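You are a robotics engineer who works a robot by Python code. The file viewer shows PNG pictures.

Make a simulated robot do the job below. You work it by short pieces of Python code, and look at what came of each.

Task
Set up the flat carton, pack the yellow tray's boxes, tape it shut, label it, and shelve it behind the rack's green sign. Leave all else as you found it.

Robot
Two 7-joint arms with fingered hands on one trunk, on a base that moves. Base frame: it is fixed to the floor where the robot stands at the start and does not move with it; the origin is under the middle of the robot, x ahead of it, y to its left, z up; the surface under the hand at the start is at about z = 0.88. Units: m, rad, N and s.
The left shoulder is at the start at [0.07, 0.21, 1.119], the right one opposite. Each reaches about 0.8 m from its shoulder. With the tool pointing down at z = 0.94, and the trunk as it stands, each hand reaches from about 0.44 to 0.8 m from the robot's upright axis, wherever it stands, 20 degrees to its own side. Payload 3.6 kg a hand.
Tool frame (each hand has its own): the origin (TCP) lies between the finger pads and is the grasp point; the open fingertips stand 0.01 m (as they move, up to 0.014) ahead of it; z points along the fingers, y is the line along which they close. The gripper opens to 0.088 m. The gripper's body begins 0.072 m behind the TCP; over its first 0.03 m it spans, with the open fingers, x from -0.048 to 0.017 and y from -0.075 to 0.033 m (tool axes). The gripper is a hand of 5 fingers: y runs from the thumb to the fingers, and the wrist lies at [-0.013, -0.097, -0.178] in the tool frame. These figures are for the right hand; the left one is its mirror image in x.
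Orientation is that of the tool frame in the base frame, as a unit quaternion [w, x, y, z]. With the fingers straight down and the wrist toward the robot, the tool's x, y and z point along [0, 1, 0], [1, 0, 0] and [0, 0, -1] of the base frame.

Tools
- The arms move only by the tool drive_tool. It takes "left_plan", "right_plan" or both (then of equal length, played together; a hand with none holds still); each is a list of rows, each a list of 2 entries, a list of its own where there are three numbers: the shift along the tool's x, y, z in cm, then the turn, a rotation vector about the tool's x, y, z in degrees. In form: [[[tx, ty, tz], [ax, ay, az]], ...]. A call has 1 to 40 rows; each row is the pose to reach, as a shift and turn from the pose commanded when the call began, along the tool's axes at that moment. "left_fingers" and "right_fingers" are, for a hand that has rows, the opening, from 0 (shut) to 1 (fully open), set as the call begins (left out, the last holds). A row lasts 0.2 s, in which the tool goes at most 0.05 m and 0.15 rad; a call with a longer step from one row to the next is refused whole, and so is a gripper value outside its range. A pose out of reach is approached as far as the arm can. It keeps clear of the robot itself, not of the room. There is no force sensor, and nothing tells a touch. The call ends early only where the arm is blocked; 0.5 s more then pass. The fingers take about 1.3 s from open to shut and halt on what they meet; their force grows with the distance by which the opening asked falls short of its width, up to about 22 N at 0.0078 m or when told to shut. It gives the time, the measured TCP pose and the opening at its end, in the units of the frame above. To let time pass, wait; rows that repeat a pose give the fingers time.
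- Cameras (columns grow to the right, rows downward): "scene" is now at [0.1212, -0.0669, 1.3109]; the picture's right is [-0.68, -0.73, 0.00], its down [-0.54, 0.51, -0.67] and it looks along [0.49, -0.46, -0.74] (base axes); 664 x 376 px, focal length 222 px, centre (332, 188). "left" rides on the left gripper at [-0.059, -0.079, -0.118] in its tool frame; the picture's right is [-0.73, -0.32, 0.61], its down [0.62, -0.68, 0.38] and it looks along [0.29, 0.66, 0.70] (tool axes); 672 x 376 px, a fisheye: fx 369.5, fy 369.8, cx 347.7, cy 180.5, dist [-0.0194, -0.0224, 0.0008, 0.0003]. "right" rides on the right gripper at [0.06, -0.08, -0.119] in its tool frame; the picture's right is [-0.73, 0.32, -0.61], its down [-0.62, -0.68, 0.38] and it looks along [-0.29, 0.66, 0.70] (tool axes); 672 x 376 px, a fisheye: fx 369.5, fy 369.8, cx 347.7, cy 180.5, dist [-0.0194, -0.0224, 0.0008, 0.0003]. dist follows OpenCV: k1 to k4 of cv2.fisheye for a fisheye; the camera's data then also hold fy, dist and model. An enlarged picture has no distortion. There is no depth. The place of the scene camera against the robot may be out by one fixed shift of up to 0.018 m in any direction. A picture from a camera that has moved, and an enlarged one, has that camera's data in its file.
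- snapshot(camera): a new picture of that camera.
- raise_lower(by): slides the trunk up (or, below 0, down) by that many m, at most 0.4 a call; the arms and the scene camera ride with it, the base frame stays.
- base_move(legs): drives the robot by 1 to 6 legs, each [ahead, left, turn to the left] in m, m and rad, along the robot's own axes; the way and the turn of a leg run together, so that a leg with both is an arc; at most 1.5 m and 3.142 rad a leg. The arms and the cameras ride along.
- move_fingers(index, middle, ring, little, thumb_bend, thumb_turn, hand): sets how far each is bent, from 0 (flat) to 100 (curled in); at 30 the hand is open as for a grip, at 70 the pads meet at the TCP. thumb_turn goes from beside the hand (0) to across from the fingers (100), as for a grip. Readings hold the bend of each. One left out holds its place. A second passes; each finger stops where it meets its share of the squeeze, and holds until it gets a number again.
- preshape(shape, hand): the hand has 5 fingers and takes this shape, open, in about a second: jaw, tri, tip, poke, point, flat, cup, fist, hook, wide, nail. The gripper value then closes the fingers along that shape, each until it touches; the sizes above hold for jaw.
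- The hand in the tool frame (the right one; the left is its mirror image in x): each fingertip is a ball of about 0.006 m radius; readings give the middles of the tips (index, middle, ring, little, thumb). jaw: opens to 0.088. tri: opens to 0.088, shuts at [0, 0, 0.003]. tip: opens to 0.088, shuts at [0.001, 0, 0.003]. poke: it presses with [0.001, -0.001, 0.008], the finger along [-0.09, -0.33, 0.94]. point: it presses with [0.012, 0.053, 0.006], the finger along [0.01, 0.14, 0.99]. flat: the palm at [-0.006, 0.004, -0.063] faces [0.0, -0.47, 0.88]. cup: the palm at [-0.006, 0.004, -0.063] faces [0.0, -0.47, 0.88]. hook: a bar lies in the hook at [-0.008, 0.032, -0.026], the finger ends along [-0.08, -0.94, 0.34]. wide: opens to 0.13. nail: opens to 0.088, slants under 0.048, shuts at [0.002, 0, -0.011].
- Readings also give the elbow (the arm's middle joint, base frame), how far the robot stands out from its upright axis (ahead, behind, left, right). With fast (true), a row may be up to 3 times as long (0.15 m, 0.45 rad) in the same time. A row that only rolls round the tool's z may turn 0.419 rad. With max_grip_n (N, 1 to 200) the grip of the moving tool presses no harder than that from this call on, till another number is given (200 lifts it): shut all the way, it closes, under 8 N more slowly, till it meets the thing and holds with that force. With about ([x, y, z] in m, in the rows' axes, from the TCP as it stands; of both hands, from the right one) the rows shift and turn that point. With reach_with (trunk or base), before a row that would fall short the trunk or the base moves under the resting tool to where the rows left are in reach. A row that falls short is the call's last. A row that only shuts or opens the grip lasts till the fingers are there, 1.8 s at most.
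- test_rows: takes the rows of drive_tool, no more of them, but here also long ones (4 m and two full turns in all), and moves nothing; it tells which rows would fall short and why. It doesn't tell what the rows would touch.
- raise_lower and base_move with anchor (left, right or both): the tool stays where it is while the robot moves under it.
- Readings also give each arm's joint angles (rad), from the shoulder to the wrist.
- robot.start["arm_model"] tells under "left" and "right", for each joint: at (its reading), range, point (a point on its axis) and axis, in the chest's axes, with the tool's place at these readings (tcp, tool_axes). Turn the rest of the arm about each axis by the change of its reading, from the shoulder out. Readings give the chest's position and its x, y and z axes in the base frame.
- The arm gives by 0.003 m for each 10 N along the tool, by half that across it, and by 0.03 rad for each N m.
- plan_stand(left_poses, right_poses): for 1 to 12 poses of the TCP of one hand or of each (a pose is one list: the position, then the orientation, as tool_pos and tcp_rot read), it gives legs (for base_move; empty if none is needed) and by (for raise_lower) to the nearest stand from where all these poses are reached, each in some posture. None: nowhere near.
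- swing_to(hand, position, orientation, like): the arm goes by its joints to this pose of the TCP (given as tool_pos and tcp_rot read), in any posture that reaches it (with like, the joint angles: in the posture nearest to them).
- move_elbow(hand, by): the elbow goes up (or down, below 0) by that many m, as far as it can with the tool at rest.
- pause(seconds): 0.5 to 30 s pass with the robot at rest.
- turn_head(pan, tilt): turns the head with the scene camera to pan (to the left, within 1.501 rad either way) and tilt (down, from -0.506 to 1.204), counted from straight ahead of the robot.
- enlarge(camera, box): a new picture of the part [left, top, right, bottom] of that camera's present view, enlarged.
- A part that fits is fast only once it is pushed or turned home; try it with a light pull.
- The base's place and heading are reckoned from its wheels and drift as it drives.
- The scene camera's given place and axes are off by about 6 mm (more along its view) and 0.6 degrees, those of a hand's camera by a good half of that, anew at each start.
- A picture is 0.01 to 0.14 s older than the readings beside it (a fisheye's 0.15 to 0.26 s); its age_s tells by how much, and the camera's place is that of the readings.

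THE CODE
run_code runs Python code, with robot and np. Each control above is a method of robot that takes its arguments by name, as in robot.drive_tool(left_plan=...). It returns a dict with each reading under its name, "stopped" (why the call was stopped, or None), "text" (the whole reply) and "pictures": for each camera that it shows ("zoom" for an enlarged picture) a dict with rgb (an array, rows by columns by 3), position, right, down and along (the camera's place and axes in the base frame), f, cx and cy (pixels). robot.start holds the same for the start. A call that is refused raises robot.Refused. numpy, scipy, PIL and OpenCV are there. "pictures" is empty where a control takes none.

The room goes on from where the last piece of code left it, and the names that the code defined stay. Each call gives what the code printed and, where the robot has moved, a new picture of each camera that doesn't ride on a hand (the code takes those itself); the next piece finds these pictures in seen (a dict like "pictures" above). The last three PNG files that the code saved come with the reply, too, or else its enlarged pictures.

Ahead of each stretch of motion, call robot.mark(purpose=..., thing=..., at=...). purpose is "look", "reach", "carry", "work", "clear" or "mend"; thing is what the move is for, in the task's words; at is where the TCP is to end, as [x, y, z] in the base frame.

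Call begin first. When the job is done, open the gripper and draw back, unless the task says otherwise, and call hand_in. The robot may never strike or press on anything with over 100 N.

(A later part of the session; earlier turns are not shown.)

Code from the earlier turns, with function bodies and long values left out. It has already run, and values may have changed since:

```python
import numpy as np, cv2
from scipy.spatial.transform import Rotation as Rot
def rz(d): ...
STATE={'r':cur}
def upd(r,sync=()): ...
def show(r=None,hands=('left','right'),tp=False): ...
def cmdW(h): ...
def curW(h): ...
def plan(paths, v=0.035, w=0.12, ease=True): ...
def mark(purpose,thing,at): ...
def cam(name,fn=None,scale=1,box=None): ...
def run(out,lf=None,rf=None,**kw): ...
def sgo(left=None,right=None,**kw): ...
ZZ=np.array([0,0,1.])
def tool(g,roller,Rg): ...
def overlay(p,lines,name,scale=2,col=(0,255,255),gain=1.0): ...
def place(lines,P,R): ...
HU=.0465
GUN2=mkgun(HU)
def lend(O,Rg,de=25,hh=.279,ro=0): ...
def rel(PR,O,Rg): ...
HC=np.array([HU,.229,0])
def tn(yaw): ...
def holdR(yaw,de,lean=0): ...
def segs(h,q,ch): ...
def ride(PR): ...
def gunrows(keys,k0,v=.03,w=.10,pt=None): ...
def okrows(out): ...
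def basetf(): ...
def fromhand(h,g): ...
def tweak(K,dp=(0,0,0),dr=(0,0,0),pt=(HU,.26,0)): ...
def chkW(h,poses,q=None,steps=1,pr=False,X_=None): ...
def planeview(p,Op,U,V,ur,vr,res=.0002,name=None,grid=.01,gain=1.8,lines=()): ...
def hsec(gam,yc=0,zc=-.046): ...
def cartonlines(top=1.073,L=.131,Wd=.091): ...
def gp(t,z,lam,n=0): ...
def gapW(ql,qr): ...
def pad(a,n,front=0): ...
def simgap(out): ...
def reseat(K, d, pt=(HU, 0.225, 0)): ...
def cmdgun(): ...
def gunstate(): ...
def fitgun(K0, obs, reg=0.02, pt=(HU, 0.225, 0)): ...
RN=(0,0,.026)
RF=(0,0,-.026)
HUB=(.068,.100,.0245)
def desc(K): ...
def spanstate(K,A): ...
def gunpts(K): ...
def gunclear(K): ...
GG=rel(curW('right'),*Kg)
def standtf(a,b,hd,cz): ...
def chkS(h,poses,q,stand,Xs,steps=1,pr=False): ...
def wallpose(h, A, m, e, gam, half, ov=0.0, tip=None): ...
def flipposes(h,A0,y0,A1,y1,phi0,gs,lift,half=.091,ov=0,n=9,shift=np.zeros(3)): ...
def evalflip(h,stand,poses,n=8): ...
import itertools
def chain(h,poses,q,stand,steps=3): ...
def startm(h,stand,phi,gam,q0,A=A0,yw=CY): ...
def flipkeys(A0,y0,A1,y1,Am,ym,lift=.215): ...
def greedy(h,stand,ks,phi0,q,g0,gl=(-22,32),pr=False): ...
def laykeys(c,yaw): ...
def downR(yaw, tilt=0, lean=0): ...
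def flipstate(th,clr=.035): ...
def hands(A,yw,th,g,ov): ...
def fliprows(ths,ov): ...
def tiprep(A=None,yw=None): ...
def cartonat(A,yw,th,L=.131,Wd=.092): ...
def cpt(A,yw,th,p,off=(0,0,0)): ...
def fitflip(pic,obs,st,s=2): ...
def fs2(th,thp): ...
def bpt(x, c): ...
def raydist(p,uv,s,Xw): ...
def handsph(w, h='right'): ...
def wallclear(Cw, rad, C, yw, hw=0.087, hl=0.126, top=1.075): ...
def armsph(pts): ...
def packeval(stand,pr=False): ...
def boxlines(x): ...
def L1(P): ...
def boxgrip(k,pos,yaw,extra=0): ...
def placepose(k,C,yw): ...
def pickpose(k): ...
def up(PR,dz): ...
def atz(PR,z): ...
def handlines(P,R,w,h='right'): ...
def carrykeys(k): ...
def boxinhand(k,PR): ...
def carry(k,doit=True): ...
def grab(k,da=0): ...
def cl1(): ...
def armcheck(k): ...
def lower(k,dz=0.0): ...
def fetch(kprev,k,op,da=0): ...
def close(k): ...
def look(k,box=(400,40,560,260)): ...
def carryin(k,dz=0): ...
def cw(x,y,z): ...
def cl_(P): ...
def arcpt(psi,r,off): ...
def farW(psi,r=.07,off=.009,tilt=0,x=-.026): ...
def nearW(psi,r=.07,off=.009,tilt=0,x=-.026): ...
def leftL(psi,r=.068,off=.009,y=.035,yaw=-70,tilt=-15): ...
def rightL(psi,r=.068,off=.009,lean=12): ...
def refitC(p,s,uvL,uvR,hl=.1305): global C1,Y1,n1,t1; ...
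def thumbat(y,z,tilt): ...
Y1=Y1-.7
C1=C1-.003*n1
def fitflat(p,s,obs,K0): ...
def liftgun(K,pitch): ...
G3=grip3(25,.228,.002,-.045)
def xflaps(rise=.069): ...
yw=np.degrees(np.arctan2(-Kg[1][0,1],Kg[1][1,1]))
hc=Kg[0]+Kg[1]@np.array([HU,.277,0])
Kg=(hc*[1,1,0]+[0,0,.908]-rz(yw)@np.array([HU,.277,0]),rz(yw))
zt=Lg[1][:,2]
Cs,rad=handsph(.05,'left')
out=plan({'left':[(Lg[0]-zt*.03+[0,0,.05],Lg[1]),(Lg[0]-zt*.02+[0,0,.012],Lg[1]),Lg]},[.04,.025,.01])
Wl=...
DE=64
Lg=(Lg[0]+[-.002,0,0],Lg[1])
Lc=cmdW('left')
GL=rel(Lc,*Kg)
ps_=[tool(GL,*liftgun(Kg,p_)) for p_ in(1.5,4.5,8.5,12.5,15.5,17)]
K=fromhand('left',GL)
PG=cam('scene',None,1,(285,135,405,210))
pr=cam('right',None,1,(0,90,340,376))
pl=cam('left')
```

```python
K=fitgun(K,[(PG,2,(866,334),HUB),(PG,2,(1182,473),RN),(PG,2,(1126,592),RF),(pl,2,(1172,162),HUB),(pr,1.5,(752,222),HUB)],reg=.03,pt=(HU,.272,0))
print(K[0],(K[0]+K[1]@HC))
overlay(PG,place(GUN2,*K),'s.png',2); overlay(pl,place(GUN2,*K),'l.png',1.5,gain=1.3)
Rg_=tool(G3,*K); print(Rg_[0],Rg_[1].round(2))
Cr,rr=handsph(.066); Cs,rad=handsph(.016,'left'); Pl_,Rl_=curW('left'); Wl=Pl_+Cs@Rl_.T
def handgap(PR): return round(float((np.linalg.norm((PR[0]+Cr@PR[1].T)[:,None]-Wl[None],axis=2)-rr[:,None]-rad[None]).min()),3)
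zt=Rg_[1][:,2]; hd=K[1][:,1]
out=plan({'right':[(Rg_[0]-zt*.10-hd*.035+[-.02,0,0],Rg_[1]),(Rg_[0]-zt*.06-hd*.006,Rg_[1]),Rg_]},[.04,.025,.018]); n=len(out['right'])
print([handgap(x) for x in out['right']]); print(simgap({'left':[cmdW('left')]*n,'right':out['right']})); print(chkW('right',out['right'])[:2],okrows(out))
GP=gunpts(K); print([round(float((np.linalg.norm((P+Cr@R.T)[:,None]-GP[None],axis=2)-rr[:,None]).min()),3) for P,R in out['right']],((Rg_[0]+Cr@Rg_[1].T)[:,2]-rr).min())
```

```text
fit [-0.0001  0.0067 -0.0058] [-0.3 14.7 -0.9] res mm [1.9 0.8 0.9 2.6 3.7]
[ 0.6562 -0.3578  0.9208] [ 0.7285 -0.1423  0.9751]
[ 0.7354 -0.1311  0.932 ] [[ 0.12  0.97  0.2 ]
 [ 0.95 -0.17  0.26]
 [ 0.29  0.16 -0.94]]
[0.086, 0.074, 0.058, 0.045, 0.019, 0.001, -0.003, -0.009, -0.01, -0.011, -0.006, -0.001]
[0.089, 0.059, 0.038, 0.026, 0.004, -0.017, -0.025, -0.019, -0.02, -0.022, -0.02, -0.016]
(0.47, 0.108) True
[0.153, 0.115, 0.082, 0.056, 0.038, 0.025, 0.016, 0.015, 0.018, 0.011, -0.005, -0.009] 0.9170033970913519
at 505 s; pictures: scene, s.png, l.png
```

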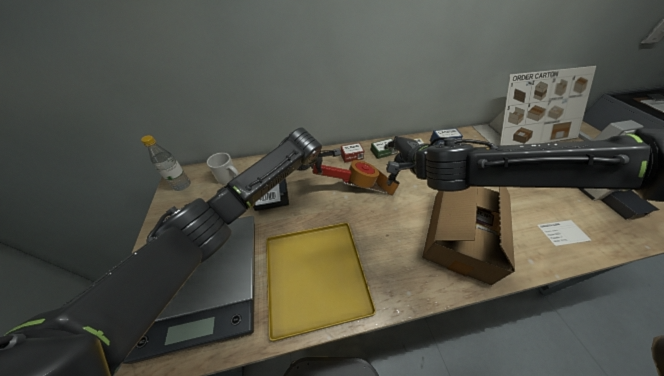

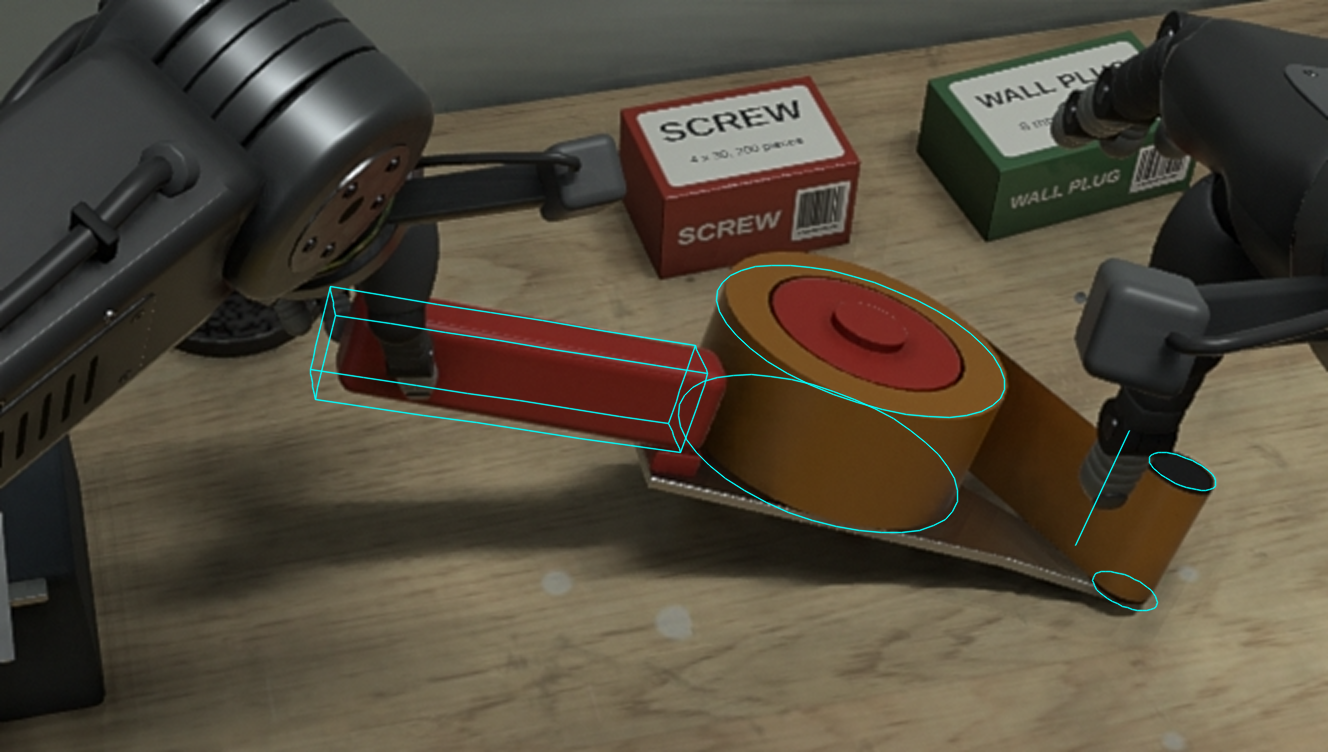

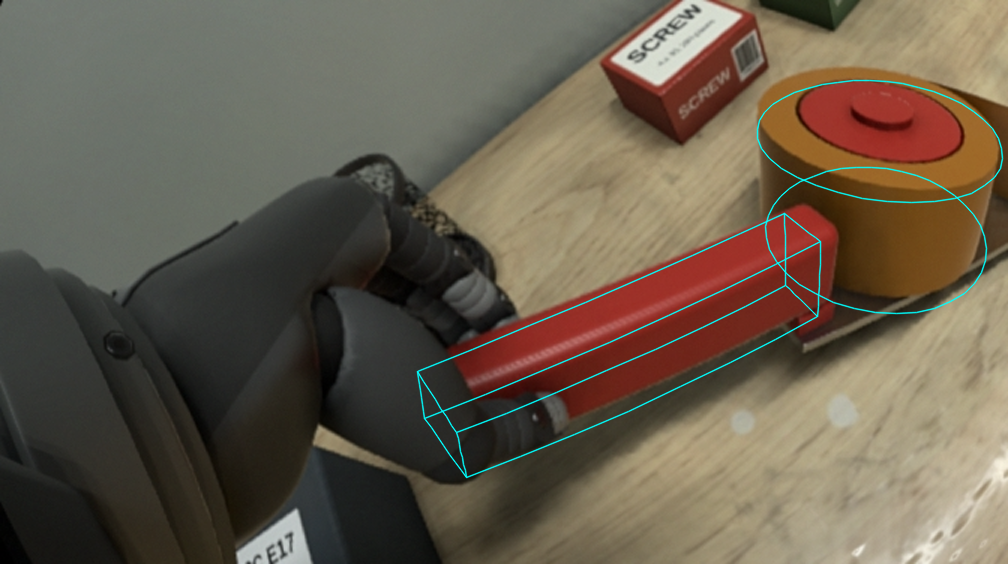

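```python
Kh=fromhand('left',GL); Kh=tweak(Kh,[0,0,0],[0,12,0],(HU,.272,0)); Kh=(Kh[0]-Kh[1][:,1]*.001,Kh[1])
overlay(PG,place(GUN2,*Kh),'s.png',2); overlay(pl,place(GUN2,*Kh),'l.png',1.5,gain=1.3)
Rg_=tool(G3,*Kh); zt=Rg_[1][:,2]; hd=Kh[1][:,1]; Pl_,Rl_=cmdW('left')
out=plan({'right':[(Rg_[0]-zt*.10-hd*.045+[-.02,0,0],Rg_[1]),(Rg_[0]-zt*.06-hd*.01,Rg_[1]),Rg_]},[.04,.025,.018]); n=len(out['right'])
for back,roll in[(0,0),(15,0),(22,0),(30,0),(22,6),(30,6),(15,12)]:
    R2=Rot.from_rotvec(hd*np.radians(roll)).as_matrix()@Rot.from_rotvec(Rl_[:,1]*np.radians(-back)).as_matrix()@Rl_; Wl=Pl_+Cs@R2.T
    D_=np.linalg.norm((Rg_[0]+Cr@Rg_[1].T)[:,None]-Wl[None],axis=2)-rr[:,None]-rad[None]; i=np.unravel_index(D_.argmin(),D_.shape)
    print(back,roll,'z axis',R2[:,2].round(2),min(handgap(x) for x in out['right']),i,min(simgap({'left':[(Pl_,R2)]*n,'right':out['right']})),'disp',round(min(np.linalg.norm(np.maximum(np.maximum([.66,.005,.88]-w,w-[.82,.12,.956]),0))-r for w,r in zip(Wl,rad)),3))
```

```text
0 0 z axis [-0.02 -0.16 -0.99] -0.003 (np.int64(29), np.int64(30)) -0.021 disp 0.081
15 0 z axis [-0.04 -0.4  -0.91] 0.005 (np.int64(3), np.int64(0)) -0.012 disp 0.076
22 0 z axis [-0.05 -0.51 -0.86] 0.014 (np.int64(3), np.int64(0)) -0.003 disp 0.073
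30 0 z axis [-0.06 -0.63 -0.78] 0.02 (np.int64(3), np.int64(0)) 0.007 disp 0.065
22 6 z axis [-0.12 -0.51 -0.85] 0.02 (np.int64(3), np.int64(0)) 0.007 disp 0.071
30 6 z axis [-0.12 -0.62 -0.77] 0.02 (np.int64(3), np.int64(0)) 0.015 disp 0.063
15 12 z axis [-0.2  -0.39 -0.9 ] 0.021 (np.int64(3), np.int64(0)) 0.014 disp 0.073
at 505 s; pictures: s.png, l.png
```

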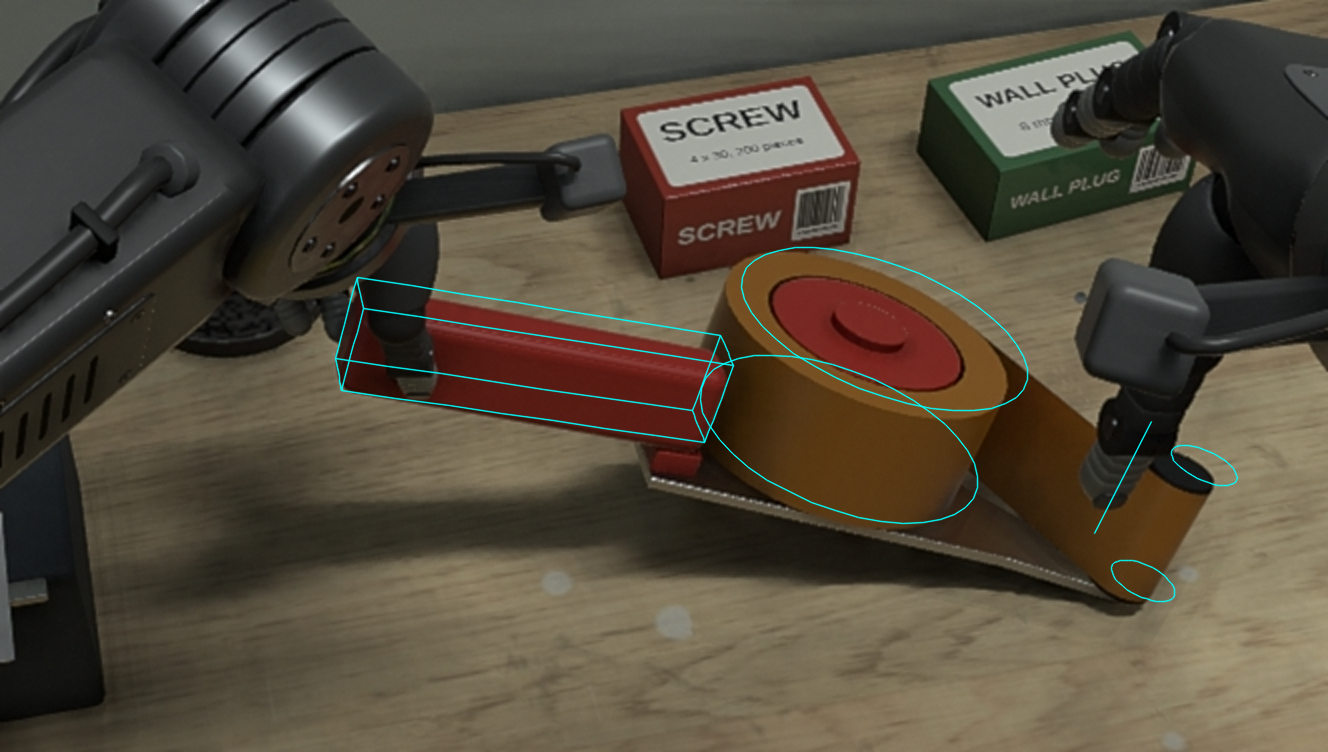

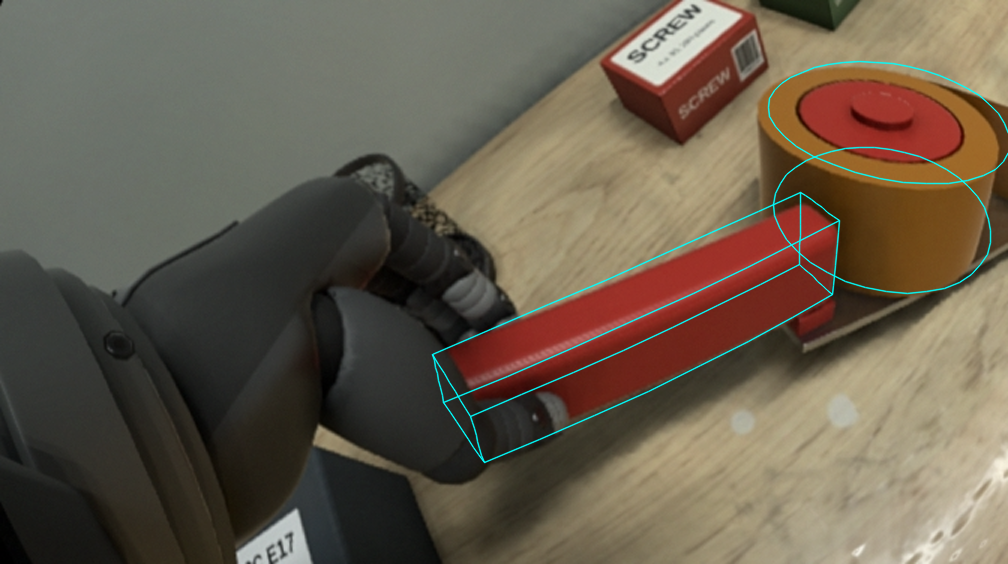

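```python
R2=Rot.from_rotvec(hd*np.radians(8)).as_matrix()@Rot.from_rotvec(Rl_[:,1]*np.radians(-28)).as_matrix()@Rl_
pv=np.array([.003,0,.003]); P2=Pl_+Rl_@pv-R2@pv; Wl=P2+Cs@R2.T
pre=(Rg_[0]-zt*.085-hd*.03+[-.01,0,0],Rg_[1])
out=plan({'left':[(P2,R2)],'right':[pre]},.03,.07); print(len(out['left']),simgap(out)); assert okrows(out)
mark('reach','tape gun',Rg_[0]); run(out,rf=.75); show(tp=True)
GL2=rel((P2,R2),*Kh); K=fromhand('left',GL2)
PG=cam('scene',None,1,(285,135,405,210)); overlay(PG,place(GUN2,*K),'s.png',2)
pr=cam('right'); overlay(pr,place(GUN2,*K),'r.png',2,gain=1.3)
pl=cam('left'); overlay(pl,place(GUN2,*K),'l.png',2,gain=1.3)
```

```text
9 [0.102, 0.09, 0.081, 0.075, 0.073, 0.068, 0.057, 0.048, 0.045]
t 507.8 stopped None base [0.0645, -0.0074, -0.276] chest [ 0.0717 -0.0059  1.3317]
left W [ 0.7329 -0.107   0.9935] err mm [ 1.1 -1.6 -0.1] deg [ 0.3 -0.5  0.1] w 0.0144 bend [61.0, 64.0, 65.0, 68.0, 62.0, 100.0] q [0.833, 0.267, -0.777, 1.107, 0.768, -0.864, 0.901] elb [0.42 0.19 1.15]
  tips [[0.7474, -0.1151, 0.992], [0.7465, -0.1009, 0.9839], [0.746, -0.0884, 0.9794], [0.7424, -0.073, 0.9784], [0.7184, -0.1083, 0.9948]]
right W [ 0.7022 -0.1934  1.0047] err mm [-1.2 -2.4 -1. ] deg [-0.1 -0.2 -0.2] w 0.0653 bend [40.0, 40.0, 40.0, 43.0, 41.0, 99.0] q [1.487, 0.405, -2.059, 1.349, 0.469, -0.515, 1.871] elb [ 0.35 -0.38  1.29]
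  tips [[0.7411, -0.1945, 1.0106], [0.7394, -0.2078, 1.0067], [0.738, -0.2228, 1.0068], [0.7311, -0.2358, 1.0128], [0.6637, -0.1861, 0.995]]
at 508 s; pictures: scene, s.png, r.png, l.png
```

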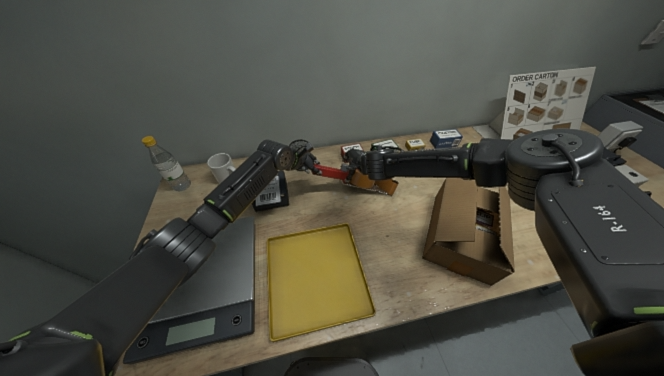

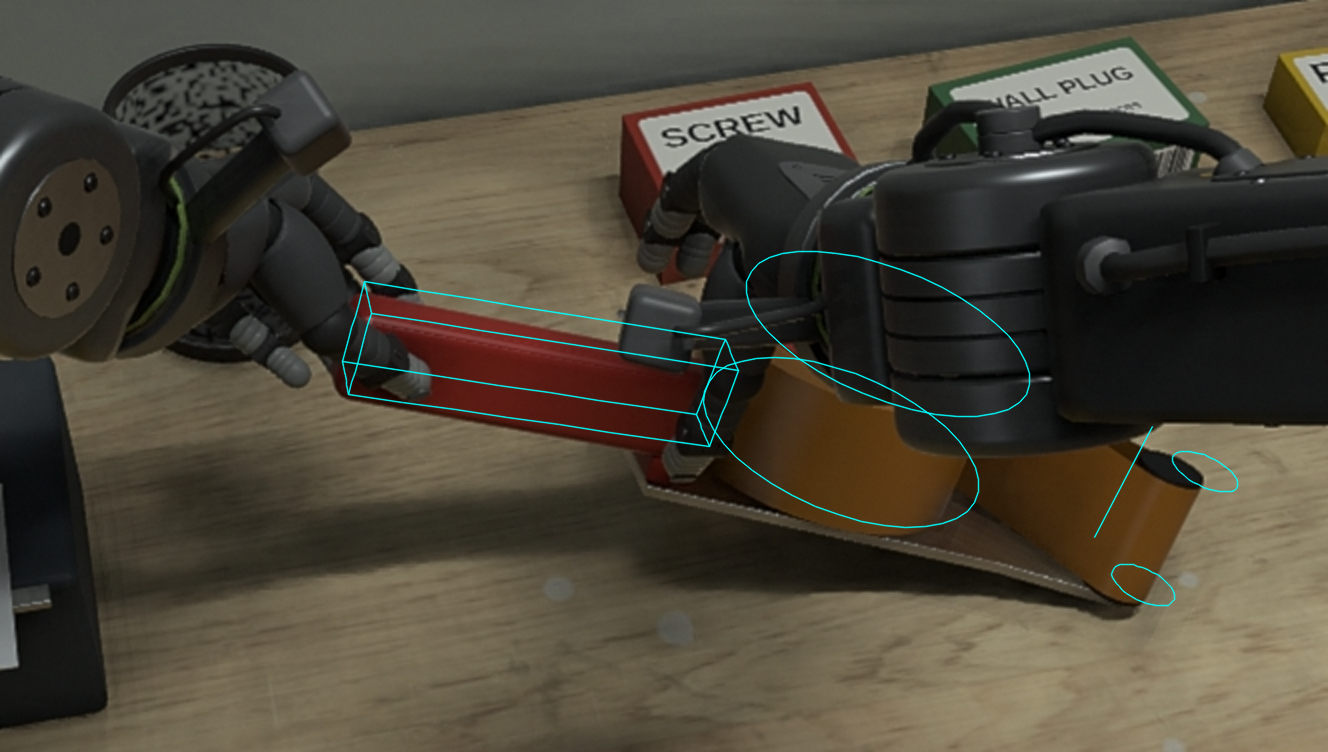

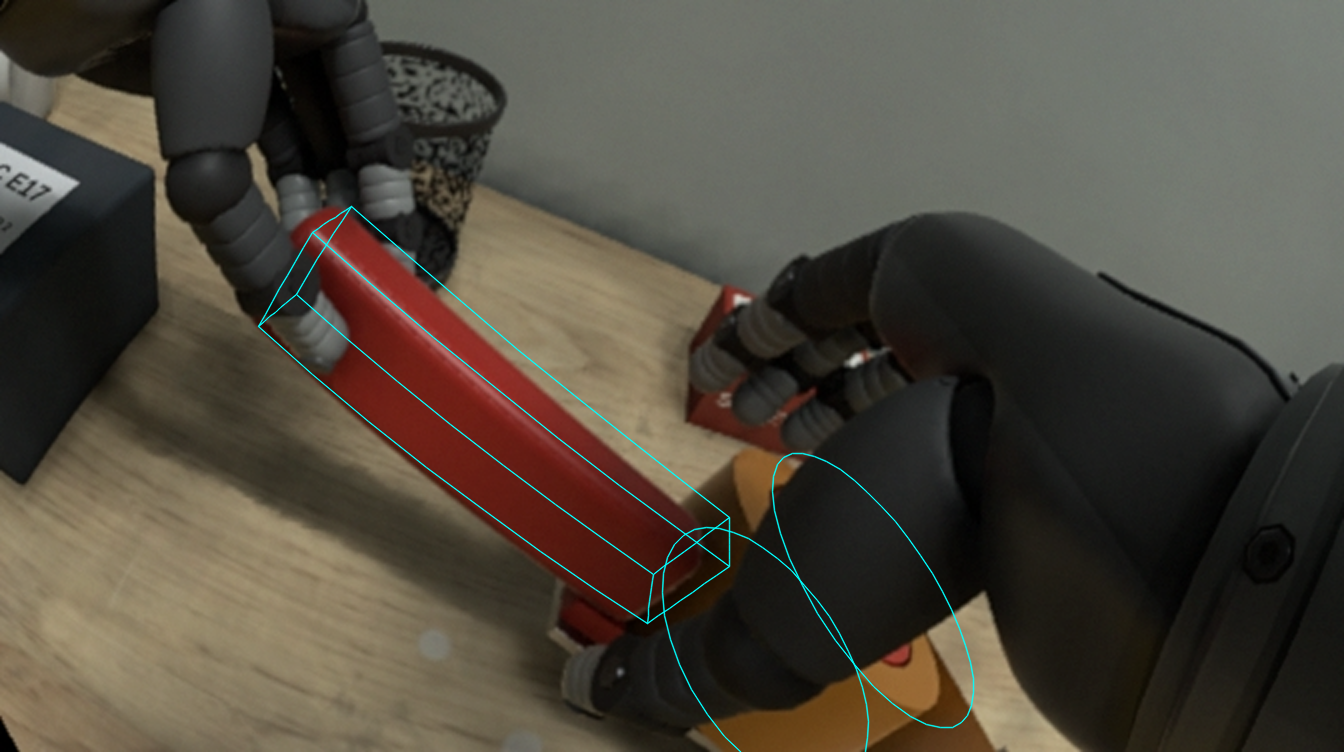

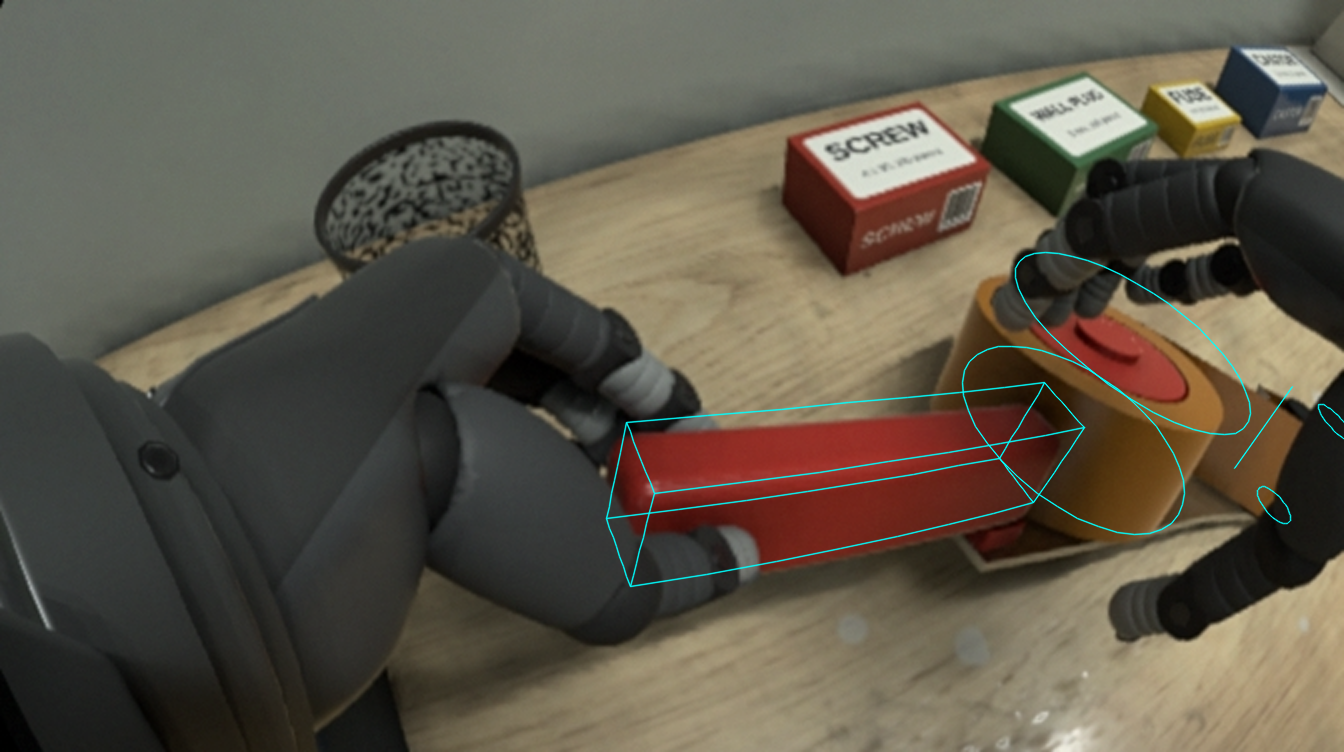

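```python
K=tweak(K,[0,0,0],[1,2,0],(HU,.272,0)); K=(K[0]+K[1]@np.array([0,.002,-.003]),K[1])
Rg_=tool(G3,*K); zt=Rg_[1][:,2]; hd=K[1][:,1]; Pl_,Rl_=curW('left'); Wl=Pl_+Cs@Rl_.T
out=plan({'right':[(Rg_[0]-zt*.055-hd*.006,Rg_[1]),(Rg_[0]-zt*.012,Rg_[1]),Rg_]},[.022,.018,.008]); n=len(out['right'])
hg=[handgap(x) for x in out['right']]; print(hg,simgap({'left':[cmdW('left')]*n,'right':out['right']}))
assert min(hg)>.012 and okrows(out)
run(out); show()
pl=cam('left'); overlay(pl,place(GUN2,*K),'l.png',2,gain=1.3)
pr=cam('right'); overlay(pr,place(GUN2,*K),'r.png',2,gain=1.3)
PG=cam('scene',None,1,(285,135,405,210)); overlay(PG,place(GUN2,*K),'s.png',1.5)
```

```text
[0.05, 0.037, 0.034, 0.032, 0.023, 0.02, 0.019] [0.035, 0.021, 0.017, 0.023, 0.029, 0.029, 0.029]
t 510.6 stopped None base [0.0645, -0.0074, -0.276] chest [ 0.0717 -0.006   1.3296]
left W [ 0.733  -0.107   0.9936] err mm [ 1.2 -1.6 -0. ] deg [ 0.1 -0.2  0.2] w 0.0131 bend [62.0, 64.0, 64.0, 68.0, 62.0, 100.0] q [0.834, 0.267, -0.773, 1.11, 0.773, -0.871, 0.904] elb [0.42 0.2  1.14]
right W [ 0.736  -0.1401  0.9314] err mm [-1.1 -2.8 -0.8] deg [-0.1 -0.  -0.2] w 0.0653 bend [40.0, 40.0, 40.0, 40.0, 41.0, 99.0] q [1.285, 0.113, -2.035, 0.864, 0.578, -0.351, 1.758] elb [ 0.37 -0.3   1.23]
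at 511 s; pictures: scene, l.png, r.png, s.png
```

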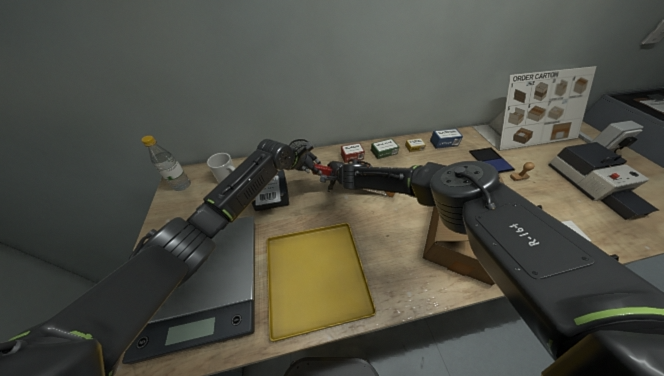

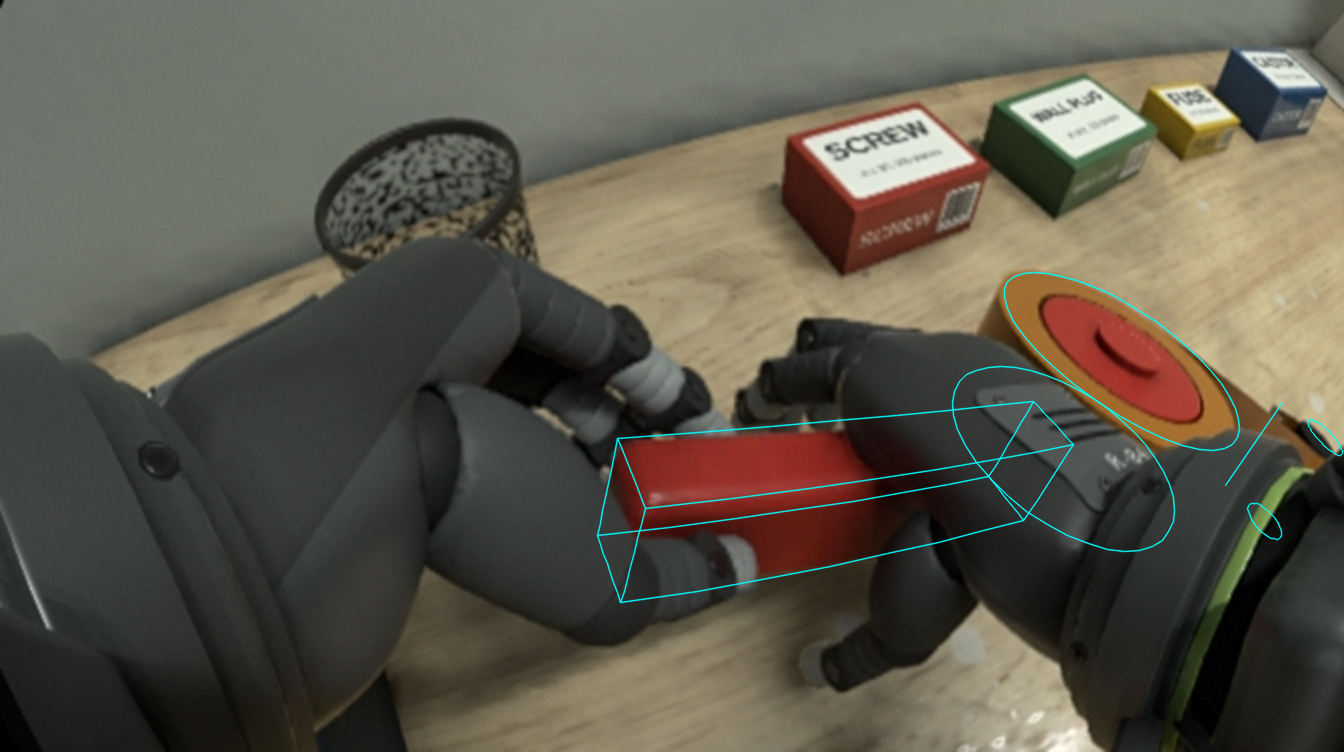

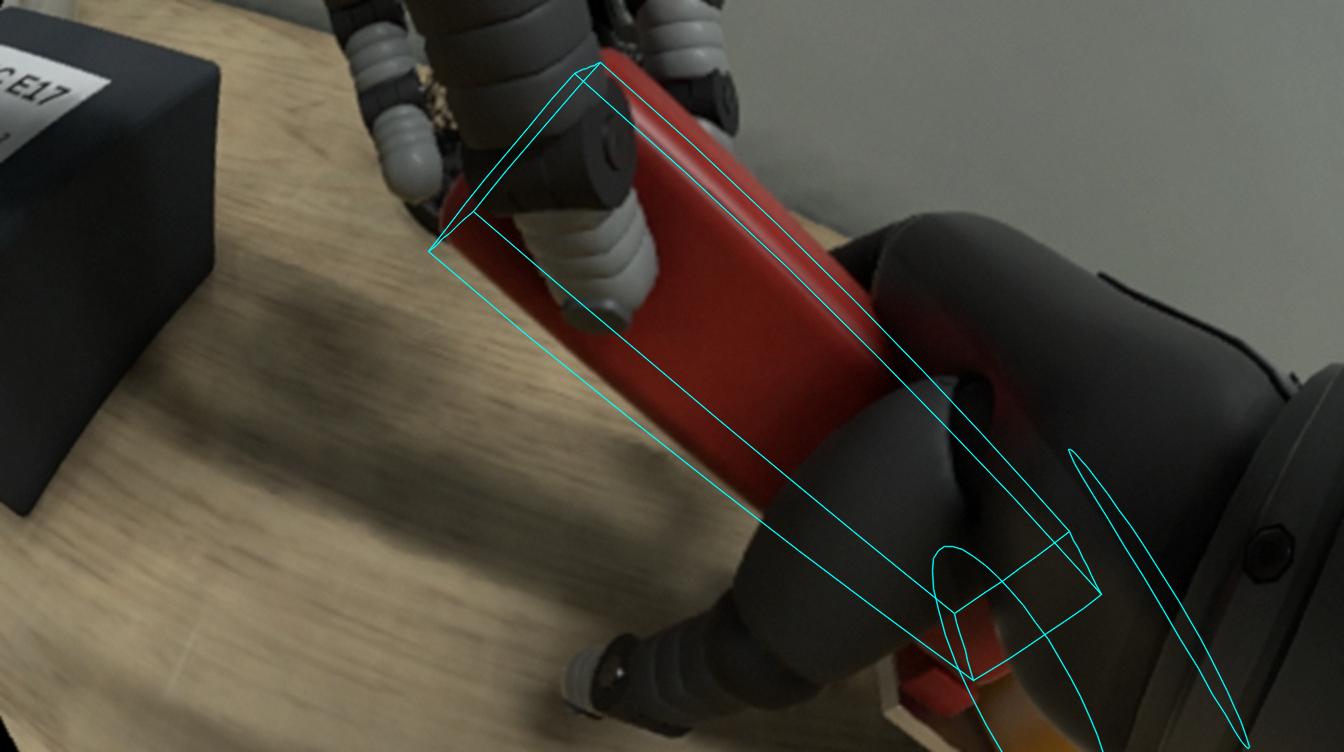

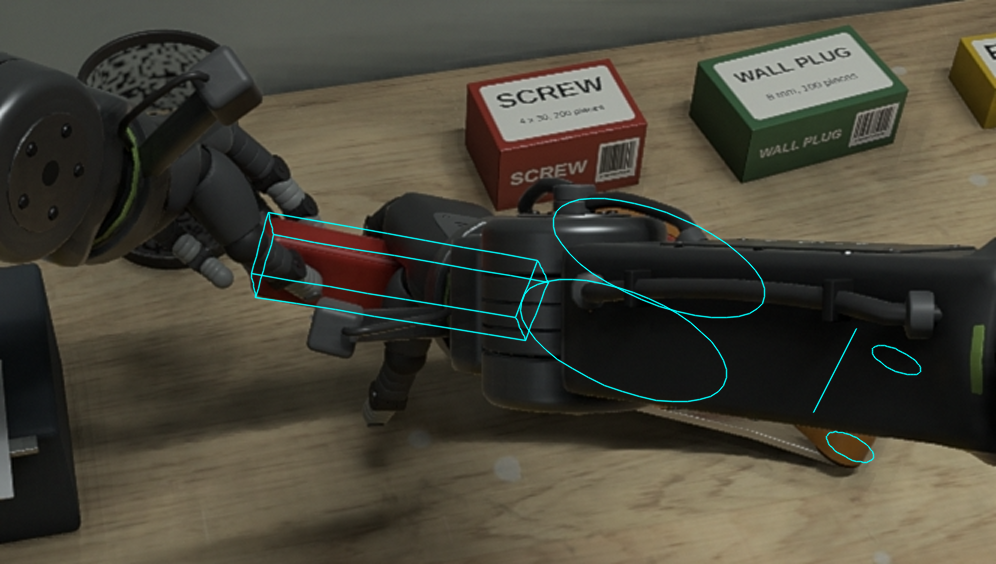

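```python
mark('work','tape gun',Rg_[0])
upd(robot.move_fingers(index=100,middle=100,ring=100,little=100,hand='right')); print(STATE['r']['right_bend'])
upd(robot.move_fingers(index=100,middle=100,ring=100,little=100,thumb_bend=100,hand='right')); show()
pl=cam('left'); overlay(pl,place(GUN2,*K),'l.png',2,gain=1.3)
pr=cam('right'); overlay(pr,place(GUN2,*K),'r.png',1.5,gain=1.3)
```

```text
[78.0, 78.0, 77.0, 73.0, 44.0, 99.0]
t 513.4 stopped None base [0.0645, -0.0074, -0.276] chest [ 0.0717 -0.006   1.3296]
left W [ 0.732  -0.1066  0.9953] err mm [ 0.1 -1.3  1.7] deg [-0.1 -0.3 -0.1] w 0.0137 bend [62.0, 63.0, 63.0, 68.0, 61.0, 100.0] q [0.836, 0.269, -0.773, 1.108, 0.782, -0.869, 0.895] elb [0.43 0.19 1.15]
right W [ 0.7358 -0.1395  0.9305] err mm [-1.2 -2.2 -1.7] deg [ 0.1 -0.2  0.2] w 0.0019 bend [83.0, 89.0, 87.0, 77.0, 64.0, 100.0] q [1.279, 0.113, -2.033, 0.86, 0.565, -0.344, 1.759] elb [ 0.37 -0.3   1.23]
at 513 s; pictures: scene, l.png, r.png
```

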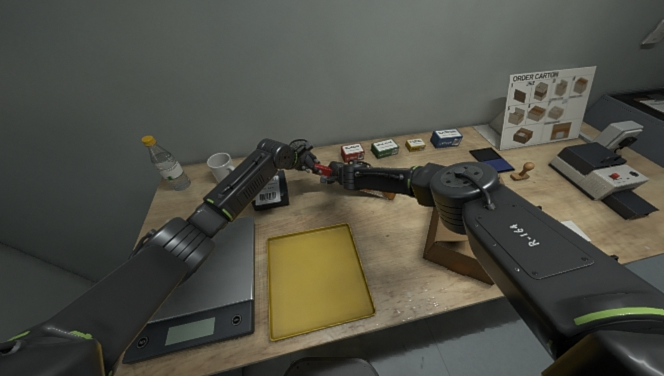

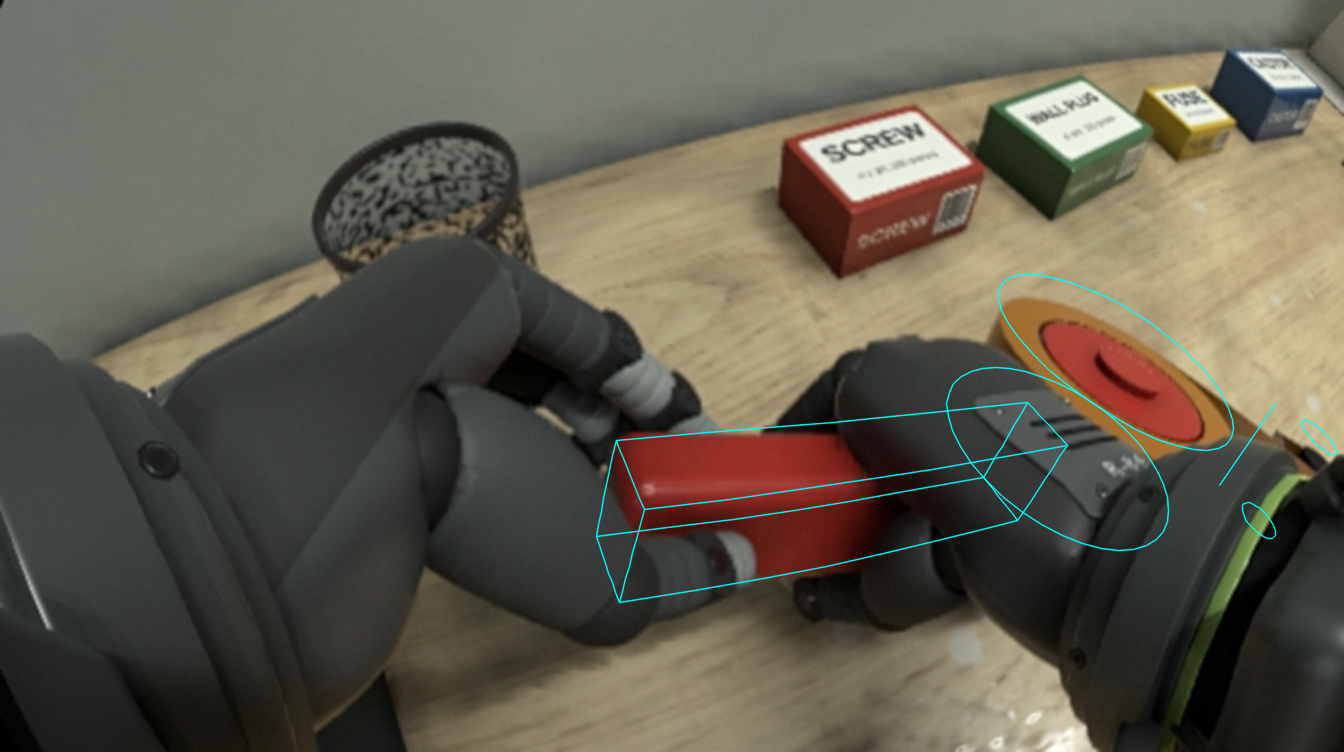

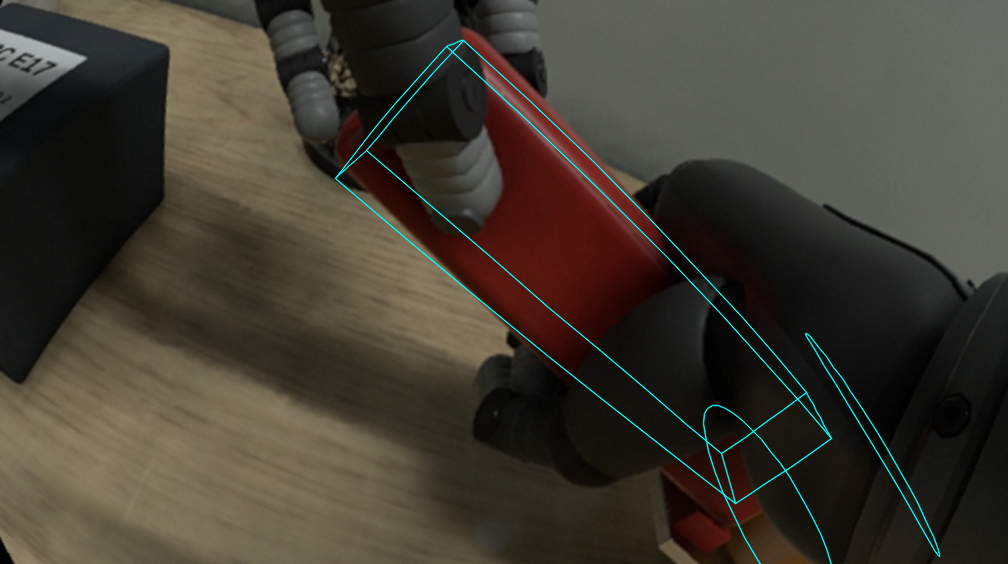

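```python
Lc=cmdW('left'); mark('clear','tape gun',Lc[0]+[-.1,.1,.1])
run({'left':[Lc]},lf=.6); show(tp=True)
pl=cam('left'); overlay(pl,place(GUN2,*K),'l.png',2,gain=1.3)
pr=cam('right'); overlay(pr,place(GUN2,*K),'r.png',1.5,gain=1.3)
```

```text
t 515.8 stopped None base [0.0645, -0.0074, -0.276] chest [ 0.0718 -0.0061  1.3296]
left W [ 0.7331 -0.107   0.9934] err mm [ 1.3 -1.6 -0.2] deg [-0.1 -0.1 -0.1] w 0.0522 bend [46.0, 46.0, 46.0, 45.0, 48.0, 99.0] q [0.834, 0.269, -0.773, 1.11, 0.78, -0.871, 0.895] elb [0.42 0.19 1.14]
  tips [[0.7653, -0.1153, 0.9892], [0.7652, -0.1033, 0.9824], [0.7645, -0.0911, 0.9746], [0.7689, -0.0736, 0.9754], [0.6998, -0.1061, 0.9962]]
right W [ 0.736 -0.14   0.931] err mm [-1.1 -2.7 -1.2] deg [ 0.5  0.  -0. ] w 0.0052 bend [86.0, 89.0, 88.0, 77.0, 62.0, 100.0] q [1.283, 0.115, -2.035, 0.86, 0.581, -0.342, 1.756] elb [ 0.37 -0.3   1.23]
  tips [[0.7243, -0.142, 0.9552], [0.7162, -0.1552, 0.9538], [0.711, -0.1659, 0.9501], [0.7237, -0.1741, 0.9348], [0.7363, -0.1382, 0.9399]]
at 516 s; pictures: scene, l.png, r.png
```

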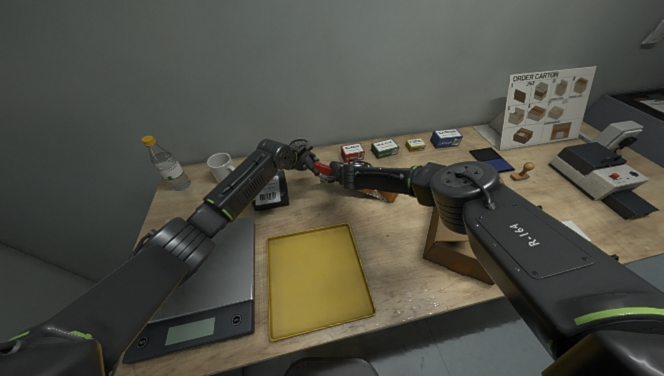

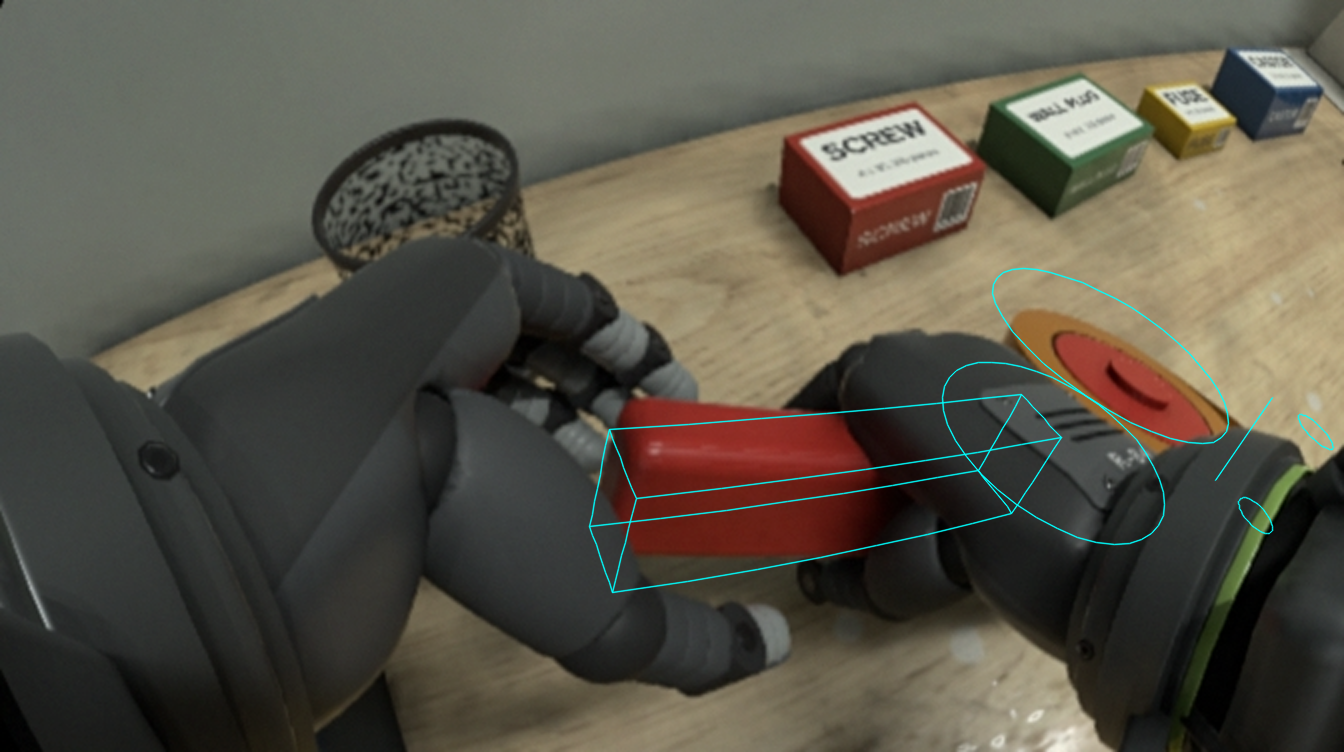

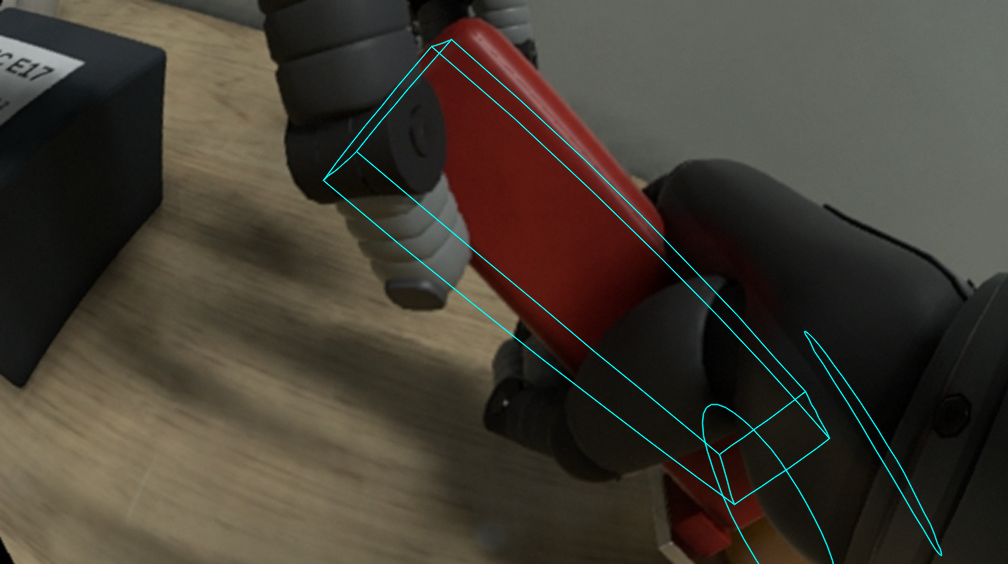

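```python
GG_old=GG; print('old seat',GG_old[0],np.degrees(Rot.from_matrix(GG_old[1]@G3[1].T).as_rotvec()).round(1),G3[0])
K=tweak(K,[0,0,0],[2,0,-7],(HU,.225,0)); GG=rel(curW('right'),*K)
CC=C1.copy(); CY=Y1; T,N=tn(CY); TOP=.985
spec=[(-.19,.03,3),(-.145,-.05,3),(-.14,.011,14),(-.06,.009,18),(0,.009,25),(.08,.009,42),(.135,.009,52),(.165,.0,58),(.146,-.045,60)]
HP=[(CC+.045*T+(TOP+z)*ZZ,holdR(CY,35,2)) for z in(.09,.008)]
qr=np.array([.76,.17,-.55,2.1,-.38,-1.27,2.13]); ql=np.array([1.39,.44,-1.62,1.15,2.0,-.86,-1.5]); res=[]
XB=np.array([[a,b,.88] for a in np.arange(.28,.8,.03) for b in np.arange(-1.1,0,.03)]+[cw(x,y,.985) for x in np.linspace(-.09,.09,5) for y in np.linspace(-.13,.13,7)])
for (u,v),rel_,cz in itertools.product([(.555,-.13),(.58,-.13),(.555,-.09),(.53,-.13)],[42,47,53],[1.24,1.28]):
    hd_=CY-rel_; s=CC-rz(hd_)@np.array([u,v,0]); stand=(round(s[0],3),round(s[1],3),round(hd_,1),cz)
    a=chkS('right',[tool(GG_old,*gp(*x)) for x in spec],qr,stand,XB,steps=4)[:2]; b=chkS('left',HP,ql,stand,XB*[1,1,0],steps=10)[0]
    res.append((a,b,stand,(u,v),rel_))
res.sort(key=lambda r:-min(r[0][0],r[1],r[0][1]*6)); print(*res[:10],sep='\n')
```

```text
old seat [ 0.0671  0.2342 -0.047 ] [-1.7  0.7  6.6] [ 0.0637  0.228  -0.0416]
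((0.31, 0.074), 0.62, (np.float64(-0.12), np.float64(-0.384), np.float64(0.8), 1.24), (0.58, -0.13), 53)
((0.28, 0.071), 0.64, (np.float64(-0.095), np.float64(-0.384), np.float64(0.8), 1.24), (0.555, -0.13), 53)
((0.28, 0.074), 0.5, (np.float64(-0.13), np.float64(-0.445), np.float64(6.8), 1.24), (0.58, -0.13), 47)
((0.27, 0.072), 0.65, (np.float64(-0.095), np.float64(-0.424), np.float64(0.8), 1.24), (0.555, -0.09), 53)
((0.27, 0.066), 0.62, (np.float64(-0.08), np.float64(-0.439), np.float64(6.8), 1.24), (0.53, -0.13), 47)
((0.26, 0.073), 0.4, (np.float64(-0.133), np.float64(-0.497), np.float64(11.8), 1.24), (0.58, -0.13), 42)
((0.25, 0.07), 0.57, (np.float64(-0.105), np.float64(-0.442), np.float64(6.8), 1.24), (0.555, -0.13), 47)
((0.25, 0.07), 0.54, (np.float64(-0.1), np.float64(-0.482), np.float64(6.8), 1.24), (0.555, -0.09), 47)
((0.24, 0.068), 0.47, (np.float64(-0.108), np.float64(-0.492), np.float64(11.8), 1.24), (0.555, -0.13), 42)
((0.24, 0.068), 0.69, (np.float64(-0.07), np.float64(-0.383), np.float64(0.8), 1.24), (0.53, -0.13), 53)
at 516 s; pictures: none, as the robot has not moved
```

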